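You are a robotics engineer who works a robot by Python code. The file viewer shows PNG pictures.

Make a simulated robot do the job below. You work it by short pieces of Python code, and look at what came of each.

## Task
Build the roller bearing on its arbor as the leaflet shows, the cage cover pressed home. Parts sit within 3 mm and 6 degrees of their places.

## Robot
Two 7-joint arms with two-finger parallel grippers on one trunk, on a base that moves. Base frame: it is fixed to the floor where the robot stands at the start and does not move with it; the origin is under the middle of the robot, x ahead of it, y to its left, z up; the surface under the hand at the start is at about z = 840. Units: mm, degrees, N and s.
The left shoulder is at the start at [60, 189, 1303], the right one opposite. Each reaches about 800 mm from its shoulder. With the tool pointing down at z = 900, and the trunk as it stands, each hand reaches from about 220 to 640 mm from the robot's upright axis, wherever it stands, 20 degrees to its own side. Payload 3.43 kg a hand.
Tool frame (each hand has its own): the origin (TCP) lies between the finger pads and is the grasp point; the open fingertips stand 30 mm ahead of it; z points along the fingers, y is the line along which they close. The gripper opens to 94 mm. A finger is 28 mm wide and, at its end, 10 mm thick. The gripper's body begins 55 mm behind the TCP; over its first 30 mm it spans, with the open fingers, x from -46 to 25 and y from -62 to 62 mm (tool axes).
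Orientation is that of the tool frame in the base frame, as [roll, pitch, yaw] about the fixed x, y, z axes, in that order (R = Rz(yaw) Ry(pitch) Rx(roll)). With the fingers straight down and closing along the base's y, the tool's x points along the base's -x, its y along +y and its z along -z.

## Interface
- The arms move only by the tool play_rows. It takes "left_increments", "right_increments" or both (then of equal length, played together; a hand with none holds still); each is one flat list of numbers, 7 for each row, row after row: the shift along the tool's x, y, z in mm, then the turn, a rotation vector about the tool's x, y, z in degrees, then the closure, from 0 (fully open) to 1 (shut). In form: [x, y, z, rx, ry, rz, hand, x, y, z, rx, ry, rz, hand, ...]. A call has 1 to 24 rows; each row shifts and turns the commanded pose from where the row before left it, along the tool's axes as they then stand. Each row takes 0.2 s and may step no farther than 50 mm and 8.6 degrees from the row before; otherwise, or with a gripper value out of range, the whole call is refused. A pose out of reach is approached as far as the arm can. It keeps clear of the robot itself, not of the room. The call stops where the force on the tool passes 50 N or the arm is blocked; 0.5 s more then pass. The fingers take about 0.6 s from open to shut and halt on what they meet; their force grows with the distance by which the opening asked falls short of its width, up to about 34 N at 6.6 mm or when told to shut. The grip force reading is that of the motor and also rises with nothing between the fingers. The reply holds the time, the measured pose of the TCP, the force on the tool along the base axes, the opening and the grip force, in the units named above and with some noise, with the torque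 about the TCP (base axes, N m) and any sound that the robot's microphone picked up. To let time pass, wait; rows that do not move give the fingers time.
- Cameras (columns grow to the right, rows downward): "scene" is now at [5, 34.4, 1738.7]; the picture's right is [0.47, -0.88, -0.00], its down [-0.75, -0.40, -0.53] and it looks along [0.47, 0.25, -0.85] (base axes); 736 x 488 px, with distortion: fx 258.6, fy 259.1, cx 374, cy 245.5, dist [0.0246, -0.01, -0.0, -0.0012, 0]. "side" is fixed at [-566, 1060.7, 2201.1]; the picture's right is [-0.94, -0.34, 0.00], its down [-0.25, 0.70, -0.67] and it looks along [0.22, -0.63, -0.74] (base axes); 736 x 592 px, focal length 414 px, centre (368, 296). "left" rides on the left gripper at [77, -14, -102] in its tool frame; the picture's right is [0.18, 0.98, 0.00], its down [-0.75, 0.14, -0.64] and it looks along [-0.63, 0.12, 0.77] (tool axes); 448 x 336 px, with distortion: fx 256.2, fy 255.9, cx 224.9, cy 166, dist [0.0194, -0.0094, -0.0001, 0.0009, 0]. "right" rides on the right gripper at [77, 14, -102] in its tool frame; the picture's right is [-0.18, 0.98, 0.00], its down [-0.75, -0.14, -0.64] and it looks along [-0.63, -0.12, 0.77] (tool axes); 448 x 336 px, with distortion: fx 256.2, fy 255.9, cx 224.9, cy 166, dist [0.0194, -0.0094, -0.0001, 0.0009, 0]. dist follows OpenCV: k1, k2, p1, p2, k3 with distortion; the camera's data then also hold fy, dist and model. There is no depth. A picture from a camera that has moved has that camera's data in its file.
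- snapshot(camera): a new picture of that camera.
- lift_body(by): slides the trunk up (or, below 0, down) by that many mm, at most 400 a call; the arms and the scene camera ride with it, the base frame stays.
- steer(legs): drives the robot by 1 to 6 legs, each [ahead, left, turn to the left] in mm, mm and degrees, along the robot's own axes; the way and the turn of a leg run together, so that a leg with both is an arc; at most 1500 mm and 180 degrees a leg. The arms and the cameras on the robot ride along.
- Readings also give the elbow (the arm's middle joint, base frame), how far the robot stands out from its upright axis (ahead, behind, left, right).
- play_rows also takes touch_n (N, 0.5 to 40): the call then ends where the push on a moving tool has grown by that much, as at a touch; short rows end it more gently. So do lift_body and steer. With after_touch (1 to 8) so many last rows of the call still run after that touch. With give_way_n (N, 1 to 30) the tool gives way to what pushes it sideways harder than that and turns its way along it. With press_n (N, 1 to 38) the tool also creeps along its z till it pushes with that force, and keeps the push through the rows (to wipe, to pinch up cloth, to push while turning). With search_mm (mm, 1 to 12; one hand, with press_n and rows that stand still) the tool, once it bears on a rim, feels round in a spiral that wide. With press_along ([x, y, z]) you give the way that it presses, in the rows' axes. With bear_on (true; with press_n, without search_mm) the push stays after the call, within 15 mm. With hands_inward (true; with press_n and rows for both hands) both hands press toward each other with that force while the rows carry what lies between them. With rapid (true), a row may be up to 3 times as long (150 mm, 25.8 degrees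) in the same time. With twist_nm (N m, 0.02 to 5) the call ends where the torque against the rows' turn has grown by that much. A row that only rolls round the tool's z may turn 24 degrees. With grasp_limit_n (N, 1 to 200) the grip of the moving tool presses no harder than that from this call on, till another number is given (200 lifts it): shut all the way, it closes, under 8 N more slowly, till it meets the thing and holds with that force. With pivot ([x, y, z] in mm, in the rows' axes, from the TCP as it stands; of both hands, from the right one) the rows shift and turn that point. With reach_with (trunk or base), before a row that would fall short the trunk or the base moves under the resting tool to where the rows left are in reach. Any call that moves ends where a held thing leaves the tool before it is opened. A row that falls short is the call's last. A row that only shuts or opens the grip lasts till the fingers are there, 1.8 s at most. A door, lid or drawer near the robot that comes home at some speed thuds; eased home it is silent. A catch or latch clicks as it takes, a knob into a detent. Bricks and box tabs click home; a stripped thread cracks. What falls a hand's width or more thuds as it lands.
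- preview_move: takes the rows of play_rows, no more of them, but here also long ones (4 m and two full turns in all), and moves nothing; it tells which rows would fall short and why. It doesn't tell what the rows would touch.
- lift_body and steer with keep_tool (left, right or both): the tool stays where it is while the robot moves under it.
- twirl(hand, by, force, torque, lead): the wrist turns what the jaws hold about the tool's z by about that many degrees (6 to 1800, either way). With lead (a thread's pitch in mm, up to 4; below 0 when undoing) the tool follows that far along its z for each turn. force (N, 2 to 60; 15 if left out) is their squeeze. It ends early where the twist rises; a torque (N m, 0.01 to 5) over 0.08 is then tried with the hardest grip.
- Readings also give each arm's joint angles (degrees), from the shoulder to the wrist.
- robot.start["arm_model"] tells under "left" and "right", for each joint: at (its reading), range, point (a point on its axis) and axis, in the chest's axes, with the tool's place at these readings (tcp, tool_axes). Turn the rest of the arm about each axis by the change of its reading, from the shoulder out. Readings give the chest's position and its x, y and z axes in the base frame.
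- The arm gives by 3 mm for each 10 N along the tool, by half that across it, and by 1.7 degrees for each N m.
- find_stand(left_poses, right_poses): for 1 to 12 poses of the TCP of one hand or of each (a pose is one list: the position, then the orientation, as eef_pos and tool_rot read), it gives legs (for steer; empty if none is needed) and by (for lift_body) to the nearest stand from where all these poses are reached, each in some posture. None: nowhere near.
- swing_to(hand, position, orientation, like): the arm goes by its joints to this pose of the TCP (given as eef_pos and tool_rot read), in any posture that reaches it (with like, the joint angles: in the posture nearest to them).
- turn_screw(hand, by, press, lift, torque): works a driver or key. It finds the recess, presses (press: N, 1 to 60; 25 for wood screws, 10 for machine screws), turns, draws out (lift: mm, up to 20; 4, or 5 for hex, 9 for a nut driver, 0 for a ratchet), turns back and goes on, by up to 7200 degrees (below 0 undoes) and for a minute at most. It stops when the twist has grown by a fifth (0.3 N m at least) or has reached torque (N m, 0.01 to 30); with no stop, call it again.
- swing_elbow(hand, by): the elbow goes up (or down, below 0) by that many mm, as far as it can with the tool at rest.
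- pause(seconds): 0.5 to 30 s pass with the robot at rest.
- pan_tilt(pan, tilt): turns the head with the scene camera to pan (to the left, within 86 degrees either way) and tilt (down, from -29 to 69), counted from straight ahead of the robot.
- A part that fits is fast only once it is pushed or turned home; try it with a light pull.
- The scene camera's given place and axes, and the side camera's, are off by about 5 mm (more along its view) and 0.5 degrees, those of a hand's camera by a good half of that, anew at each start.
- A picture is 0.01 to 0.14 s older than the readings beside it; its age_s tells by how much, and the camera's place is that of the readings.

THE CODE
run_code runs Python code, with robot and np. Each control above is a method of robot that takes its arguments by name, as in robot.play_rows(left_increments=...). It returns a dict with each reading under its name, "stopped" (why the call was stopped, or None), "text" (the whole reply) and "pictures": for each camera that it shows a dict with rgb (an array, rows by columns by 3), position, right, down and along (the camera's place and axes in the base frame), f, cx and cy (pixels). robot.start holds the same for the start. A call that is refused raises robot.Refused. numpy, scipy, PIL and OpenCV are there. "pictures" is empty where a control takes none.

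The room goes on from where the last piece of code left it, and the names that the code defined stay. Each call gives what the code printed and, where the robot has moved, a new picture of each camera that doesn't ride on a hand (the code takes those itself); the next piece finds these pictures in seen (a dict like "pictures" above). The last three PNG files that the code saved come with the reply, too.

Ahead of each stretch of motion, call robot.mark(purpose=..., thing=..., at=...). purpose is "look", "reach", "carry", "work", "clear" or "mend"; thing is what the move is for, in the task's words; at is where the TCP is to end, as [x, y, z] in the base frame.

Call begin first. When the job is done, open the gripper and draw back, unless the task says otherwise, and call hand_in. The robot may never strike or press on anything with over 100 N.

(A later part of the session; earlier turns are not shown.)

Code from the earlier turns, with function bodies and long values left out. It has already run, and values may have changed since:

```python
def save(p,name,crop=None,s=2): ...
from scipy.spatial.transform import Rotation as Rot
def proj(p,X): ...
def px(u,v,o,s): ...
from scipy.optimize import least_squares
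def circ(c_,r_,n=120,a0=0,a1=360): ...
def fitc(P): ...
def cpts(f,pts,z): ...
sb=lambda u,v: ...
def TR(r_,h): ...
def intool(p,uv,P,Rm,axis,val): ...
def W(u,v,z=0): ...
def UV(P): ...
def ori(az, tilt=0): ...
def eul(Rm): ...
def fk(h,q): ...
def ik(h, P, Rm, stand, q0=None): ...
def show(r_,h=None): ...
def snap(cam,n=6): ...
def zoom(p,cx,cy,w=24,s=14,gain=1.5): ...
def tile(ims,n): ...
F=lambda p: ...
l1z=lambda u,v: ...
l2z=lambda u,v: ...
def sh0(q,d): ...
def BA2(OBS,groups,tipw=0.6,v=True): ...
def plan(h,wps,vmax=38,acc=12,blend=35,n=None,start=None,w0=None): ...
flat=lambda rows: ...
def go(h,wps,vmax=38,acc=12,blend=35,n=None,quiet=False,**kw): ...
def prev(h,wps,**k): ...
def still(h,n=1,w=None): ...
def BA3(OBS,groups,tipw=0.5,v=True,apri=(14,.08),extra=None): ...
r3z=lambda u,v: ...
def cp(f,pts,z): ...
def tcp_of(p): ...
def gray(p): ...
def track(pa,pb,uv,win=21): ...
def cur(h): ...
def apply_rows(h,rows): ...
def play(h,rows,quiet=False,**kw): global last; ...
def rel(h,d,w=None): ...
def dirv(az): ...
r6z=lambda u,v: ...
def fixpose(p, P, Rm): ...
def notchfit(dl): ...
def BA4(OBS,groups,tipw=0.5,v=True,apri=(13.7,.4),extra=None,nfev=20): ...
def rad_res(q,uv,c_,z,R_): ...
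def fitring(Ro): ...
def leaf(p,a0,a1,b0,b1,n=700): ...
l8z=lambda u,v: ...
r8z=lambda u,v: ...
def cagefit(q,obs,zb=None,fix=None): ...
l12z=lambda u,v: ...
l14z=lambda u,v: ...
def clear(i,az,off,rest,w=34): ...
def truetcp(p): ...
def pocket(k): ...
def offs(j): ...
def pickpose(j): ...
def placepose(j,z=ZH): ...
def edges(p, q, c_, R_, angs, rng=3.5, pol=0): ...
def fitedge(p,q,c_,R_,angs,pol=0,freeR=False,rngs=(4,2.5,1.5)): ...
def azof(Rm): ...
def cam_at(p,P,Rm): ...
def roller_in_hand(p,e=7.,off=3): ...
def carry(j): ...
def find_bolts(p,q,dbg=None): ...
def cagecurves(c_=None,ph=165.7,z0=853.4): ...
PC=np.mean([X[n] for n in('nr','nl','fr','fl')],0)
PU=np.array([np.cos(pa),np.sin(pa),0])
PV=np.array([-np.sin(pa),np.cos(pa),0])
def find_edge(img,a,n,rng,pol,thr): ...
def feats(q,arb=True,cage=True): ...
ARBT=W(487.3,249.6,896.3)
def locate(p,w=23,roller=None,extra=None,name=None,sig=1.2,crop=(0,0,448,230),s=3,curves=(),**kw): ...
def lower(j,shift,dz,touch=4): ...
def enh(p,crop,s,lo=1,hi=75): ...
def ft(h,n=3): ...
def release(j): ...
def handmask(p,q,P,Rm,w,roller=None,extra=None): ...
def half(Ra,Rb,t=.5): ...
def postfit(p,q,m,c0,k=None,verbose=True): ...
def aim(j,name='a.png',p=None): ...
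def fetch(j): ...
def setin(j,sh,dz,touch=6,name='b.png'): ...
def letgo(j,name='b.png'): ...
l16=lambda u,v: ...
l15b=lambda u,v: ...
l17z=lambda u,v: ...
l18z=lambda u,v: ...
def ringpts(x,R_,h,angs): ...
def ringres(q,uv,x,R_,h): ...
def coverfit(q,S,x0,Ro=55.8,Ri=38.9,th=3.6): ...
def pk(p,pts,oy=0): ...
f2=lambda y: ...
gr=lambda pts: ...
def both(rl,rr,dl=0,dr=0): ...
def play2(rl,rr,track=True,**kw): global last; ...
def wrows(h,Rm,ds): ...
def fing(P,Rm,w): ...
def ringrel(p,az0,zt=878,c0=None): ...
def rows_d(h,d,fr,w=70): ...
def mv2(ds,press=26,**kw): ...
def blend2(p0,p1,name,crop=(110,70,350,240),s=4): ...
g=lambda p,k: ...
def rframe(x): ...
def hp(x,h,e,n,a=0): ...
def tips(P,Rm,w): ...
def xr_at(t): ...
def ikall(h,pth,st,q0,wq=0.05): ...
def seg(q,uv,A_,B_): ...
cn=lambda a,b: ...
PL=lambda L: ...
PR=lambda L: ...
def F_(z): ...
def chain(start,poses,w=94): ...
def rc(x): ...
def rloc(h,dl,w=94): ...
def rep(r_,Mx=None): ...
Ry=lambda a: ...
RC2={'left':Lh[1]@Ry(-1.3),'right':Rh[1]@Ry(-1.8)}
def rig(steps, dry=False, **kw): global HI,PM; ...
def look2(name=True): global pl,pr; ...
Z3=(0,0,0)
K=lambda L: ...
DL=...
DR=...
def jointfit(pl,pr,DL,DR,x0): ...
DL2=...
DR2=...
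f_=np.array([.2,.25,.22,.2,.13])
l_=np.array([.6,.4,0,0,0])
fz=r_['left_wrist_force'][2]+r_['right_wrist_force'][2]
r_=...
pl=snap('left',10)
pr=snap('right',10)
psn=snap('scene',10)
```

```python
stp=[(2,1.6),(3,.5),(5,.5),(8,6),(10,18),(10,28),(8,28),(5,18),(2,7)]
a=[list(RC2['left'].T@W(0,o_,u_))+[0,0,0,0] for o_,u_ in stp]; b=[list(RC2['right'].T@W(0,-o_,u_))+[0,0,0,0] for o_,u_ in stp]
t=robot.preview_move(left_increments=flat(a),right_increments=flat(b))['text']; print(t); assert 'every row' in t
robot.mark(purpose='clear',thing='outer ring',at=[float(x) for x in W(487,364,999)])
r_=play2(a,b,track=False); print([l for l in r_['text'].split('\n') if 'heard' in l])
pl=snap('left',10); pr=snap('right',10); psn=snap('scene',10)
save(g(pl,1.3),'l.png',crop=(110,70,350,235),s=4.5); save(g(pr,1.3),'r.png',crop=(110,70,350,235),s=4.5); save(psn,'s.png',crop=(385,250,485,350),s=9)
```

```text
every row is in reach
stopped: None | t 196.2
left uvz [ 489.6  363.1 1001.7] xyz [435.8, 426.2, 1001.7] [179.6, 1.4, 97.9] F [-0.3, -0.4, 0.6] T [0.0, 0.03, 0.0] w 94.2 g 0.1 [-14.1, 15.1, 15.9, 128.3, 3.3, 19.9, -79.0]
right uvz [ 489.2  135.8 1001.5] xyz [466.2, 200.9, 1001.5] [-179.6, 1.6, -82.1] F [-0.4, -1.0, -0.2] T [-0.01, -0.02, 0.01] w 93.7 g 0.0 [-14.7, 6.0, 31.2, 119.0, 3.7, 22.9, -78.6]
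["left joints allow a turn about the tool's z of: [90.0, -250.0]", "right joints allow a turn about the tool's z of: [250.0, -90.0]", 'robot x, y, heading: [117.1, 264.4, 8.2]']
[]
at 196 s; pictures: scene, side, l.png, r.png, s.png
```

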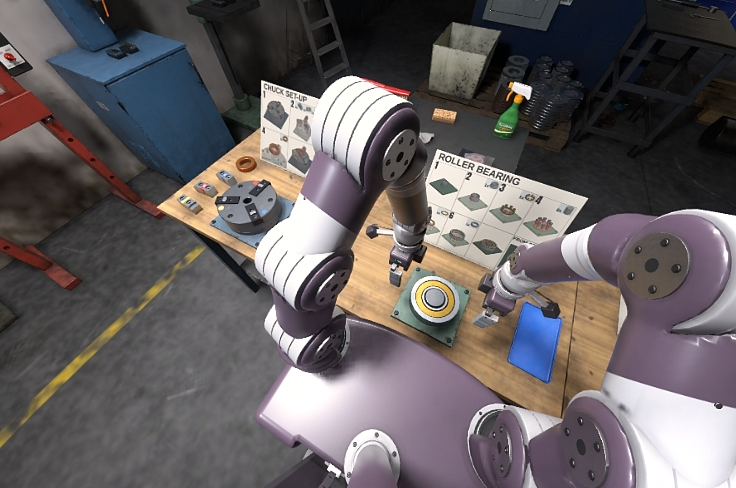

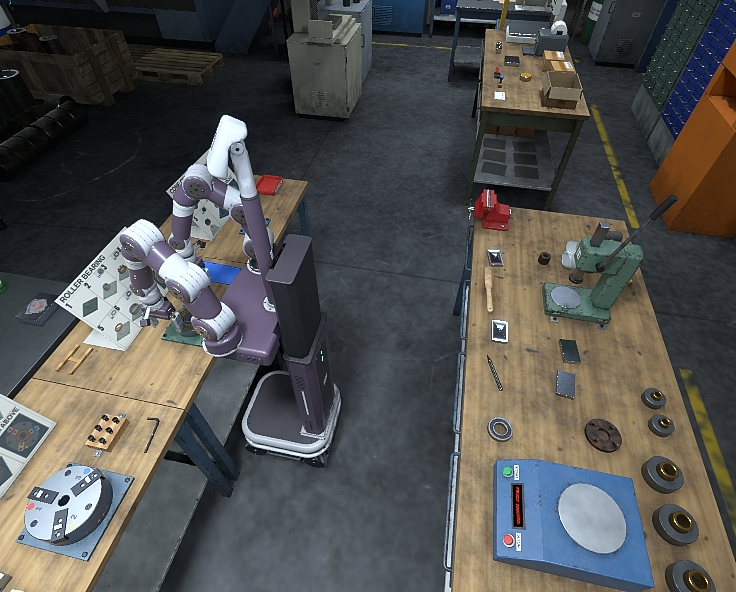

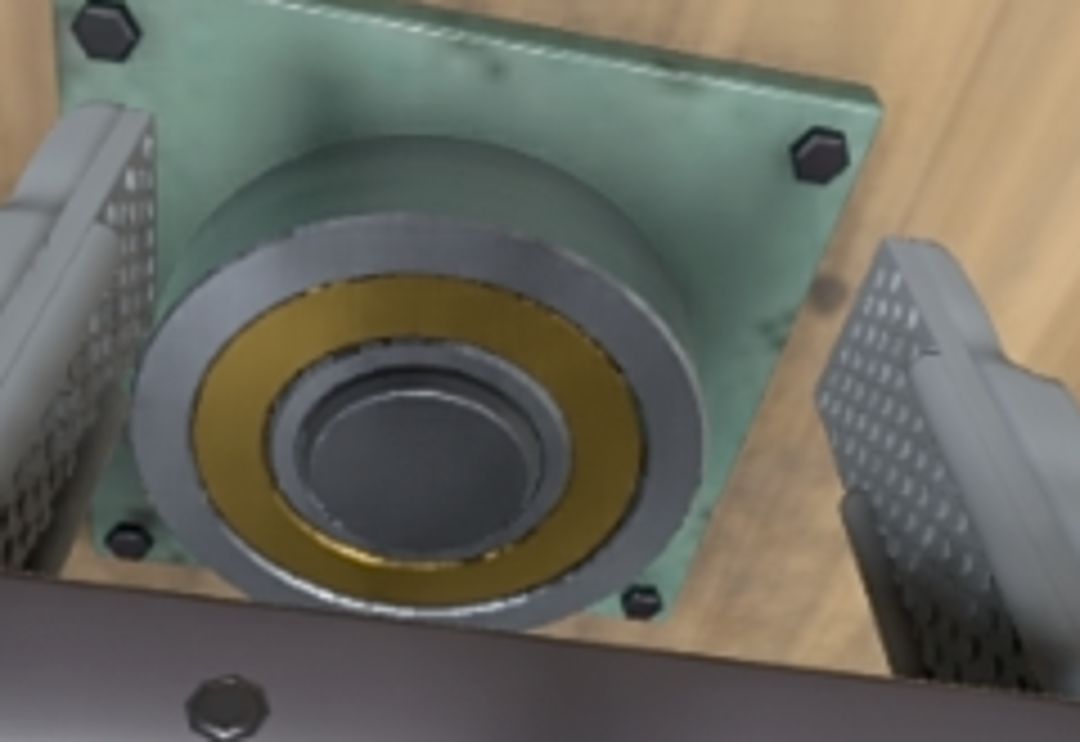

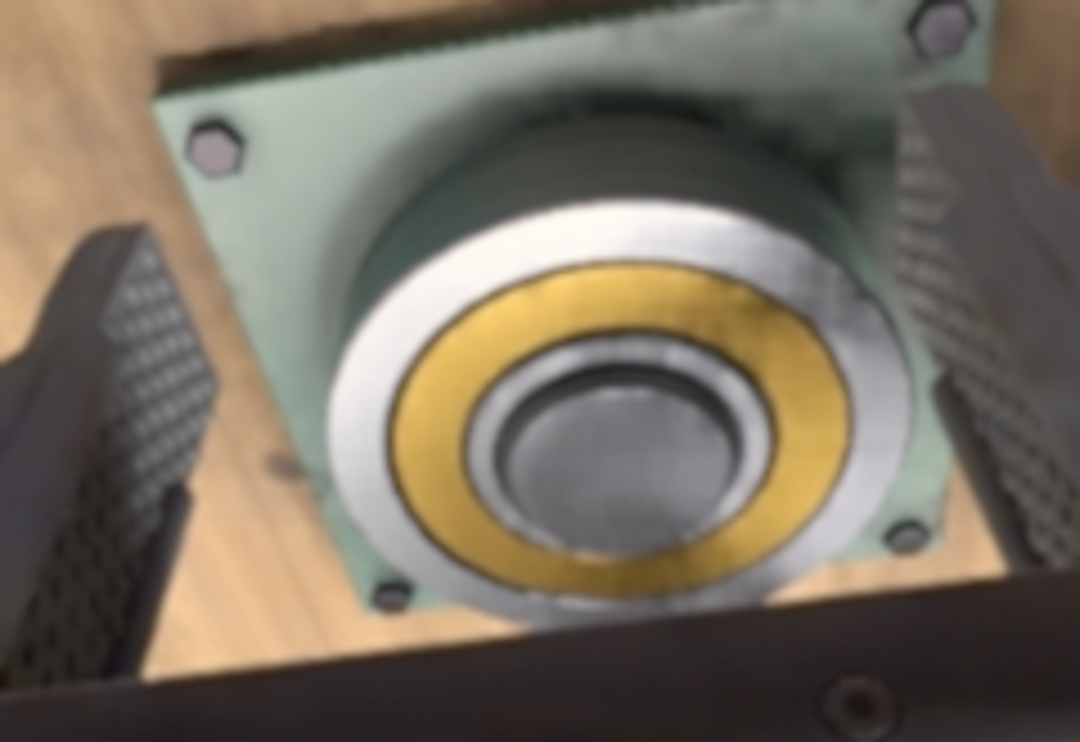

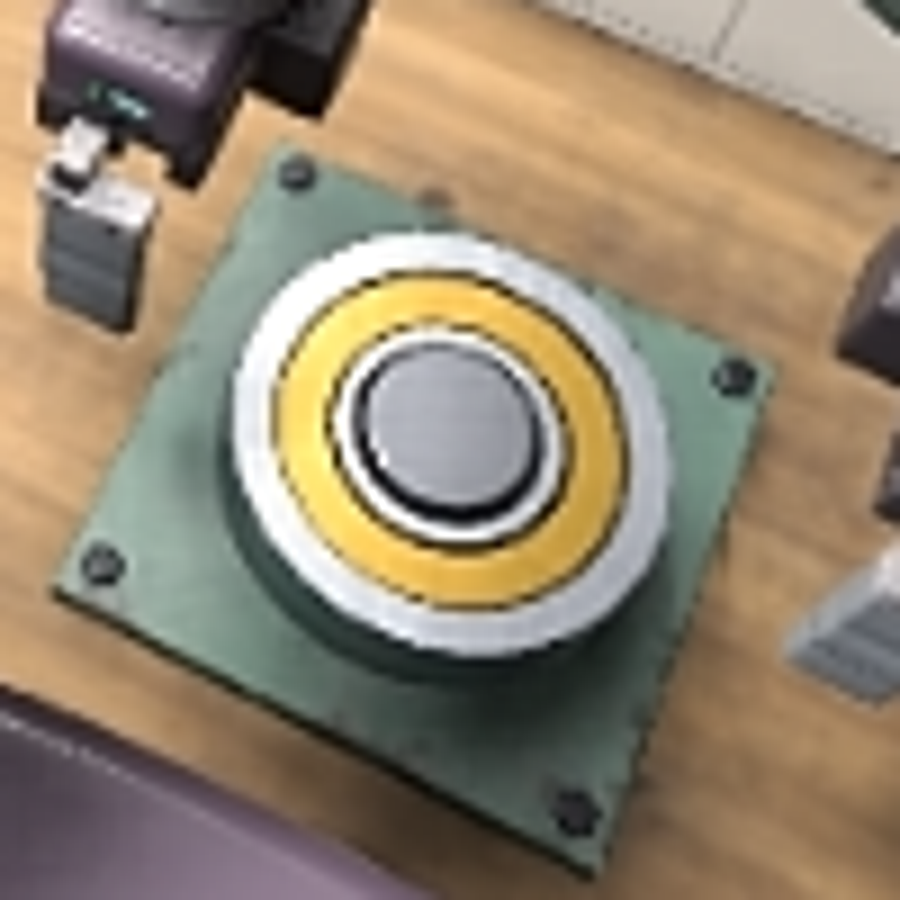

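```python
K=lambda L:np.array([px(u,v,(110,70),4.5) for u,v in L])
FL=dict(bolt=K([(104,31),(820,157),(641,603),(128,541)]),bw=[(-1,1),(1,1),(1,-1),(-1,-1)],
 o=K([(130,420),(155,325),(230,255),(330,215),(420,208),(520,225),(620,280),(690,360),(707,440),(690,530),(620,592),(165,530),(230,585)]),
 g=K([(193,420),(215,350),(300,293),(410,272),(520,295),(610,360),(645,445),(620,525),(540,588),(420,607),(300,585),(220,515)]),
 ci=K([(265,440),(285,380),(340,348),(410,338),(490,353),(550,395),(573,455),(550,520),(490,556),(420,566),(340,550),(285,505)]),
 b=K([(190,240),(250,182),(330,146),(420,134),(510,146),(600,190),(670,265)]))
FR=dict(bolt=K([(215,150),(942,27),(905,537),(391,597)]),bw=[(1,-1),(-1,-1),(-1,1),(1,1)],
 o=K([(326,430),(350,345),(420,268),(520,215),(630,197),(740,212),(840,268),(900,345),(912,410),(895,490),(830,565),(360,528),(440,596)]),
 g=K([(390,440),(420,360),(510,288),(620,260),(730,275),(815,335),(850,420),(825,505),(740,570),(620,597),(500,580),(415,515)]),
 ci=K([(465,445),(490,385),(550,345),(620,329),(700,340),(755,380),(775,435),(750,500),(690,545),(615,562),(535,548),(482,505)]),
 b=K([(350,290),(400,212),(490,145),(610,113),(720,125),(810,175)]))
T={'l':tcp_of(pl),'r':tcp_of(pr)}
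def cams(z): return [cam_at(p,T[k][0]+z[6*j:3+6*j],Rot.from_rotvec(np.radians(z[3+6*j:6+6*j])).as_matrix()@T[k][1]) for j,(k,p) in enumerate((('l',pl),('r',pr)))]
def F_(z):
    r=[]; xo=z[12:17]; xc=z[17:22]
    for q,D in zip(cams(z),(FL,FR)):
        r+=[ringres(q,D['o'],xo,z[22],-.8),ringres(q,D['b'],xo,z[22],-z[23]),ringres(q,D['g'],xc,z[24],0),ringres(q,D['ci'],xc,z[25],0),2*(proj(q,np.array([np.r_[(PC+81.7*(a_*PU+b_*PV))[:2],857] for a_,b_ in D['bw']]))-D['bolt']).ravel()]
    return np.concatenate(r+[z[0:3]/3,z[3:6]/.4,z[6:9]/3,z[9:12]/.4])
o=least_squares(F_,np.r_[np.zeros(12),W(487,249,891),0,0,W(487,249,890),0,0,71,37.5,56.3,38.5],loss='soft_l1',f_scale=.6); z=o.x
print('arbor',UV(ARBT),'\nouter ring top',UV(z[12:15]),'lean',z[15:17].round(1),'bottom z',(z[14]-z[23]).round(1),'\ncover top',UV(z[17:20]),'lean',z[20:22].round(1),z[22:].round(1),'rms',np.sqrt(np.mean(o.fun**2)).round(2))
save(psn,'s.png',crop=(415,140,595,290),s=6)
save(np.hstack([robot.start['pictures']['side']['rgb'][150:520,0:330],snap('side')['rgb'][150:520,0:330]]),'a.png',s=1.8)
```

```text
arbor [487.3 249.6 896.3] 
outer ring top [487.7 248.3 891.7] lean [-0.1  0.5] bottom z 854.8 
cover top [487.1 248.7 891.1] lean [-0.5 -0. ] [71.9 36.9 56.4 38.8] rms 0.5
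at 196 s; pictures: s.png, a.png
```

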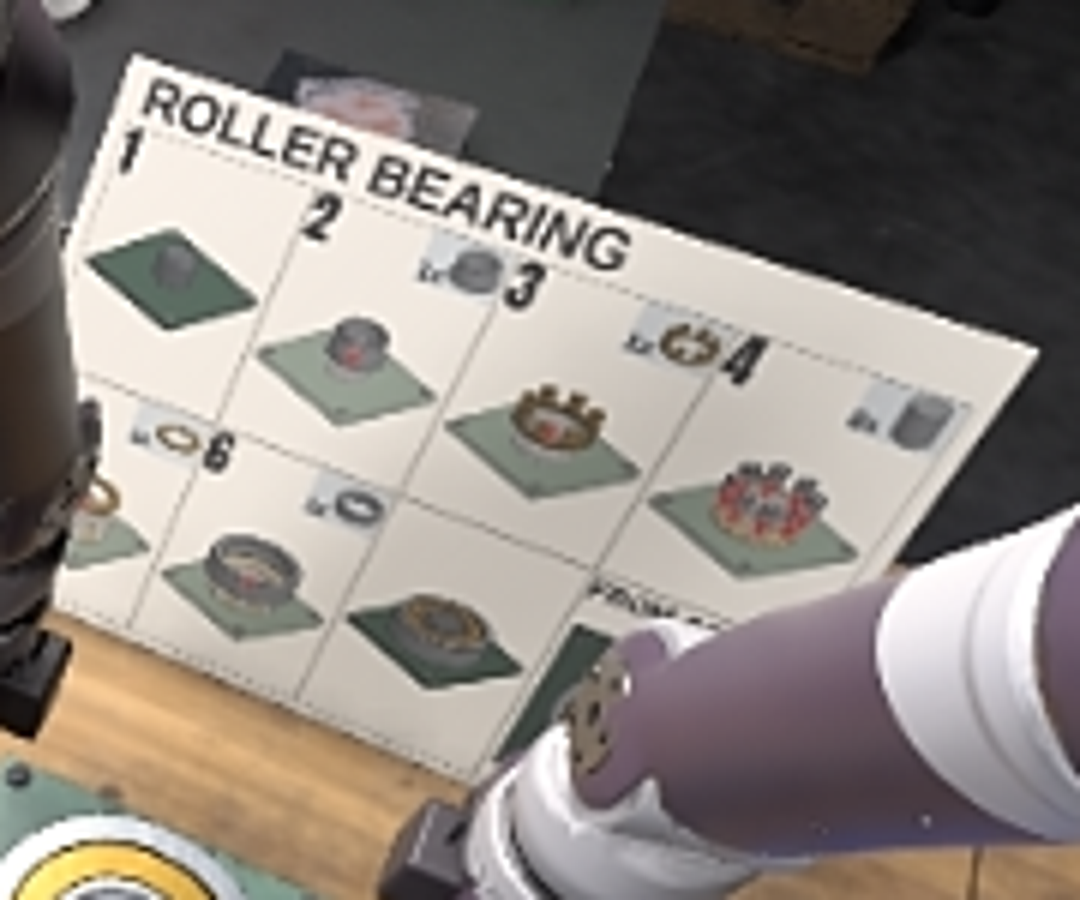

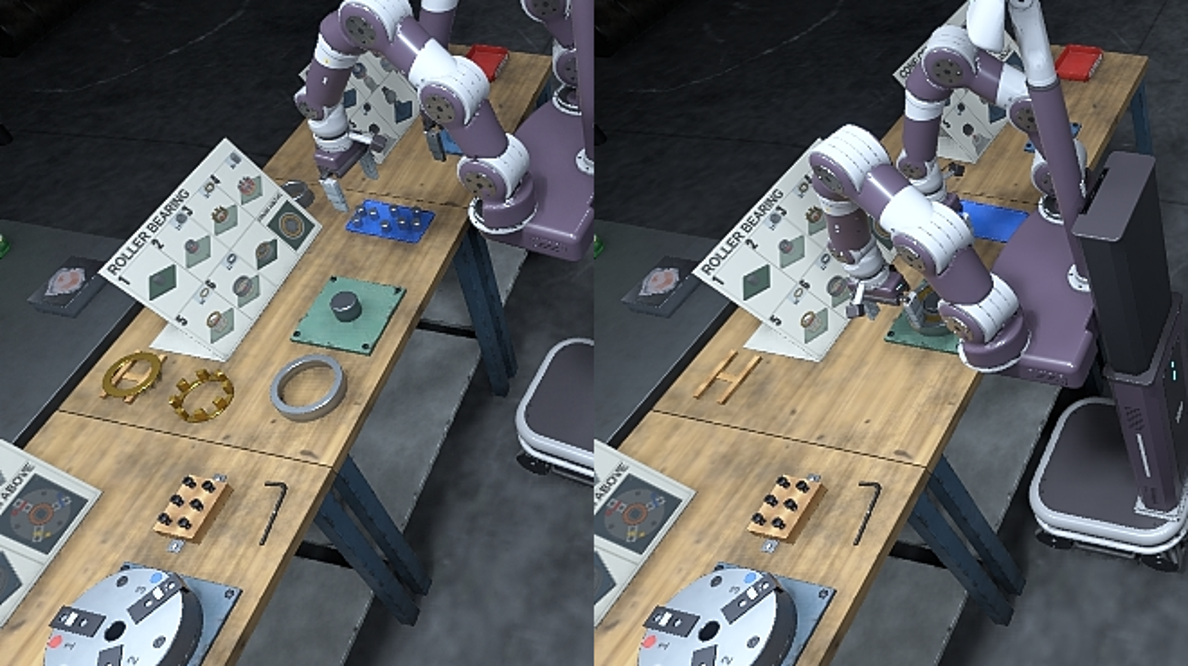

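Request:
hand_in()

```text
Handed in.
```

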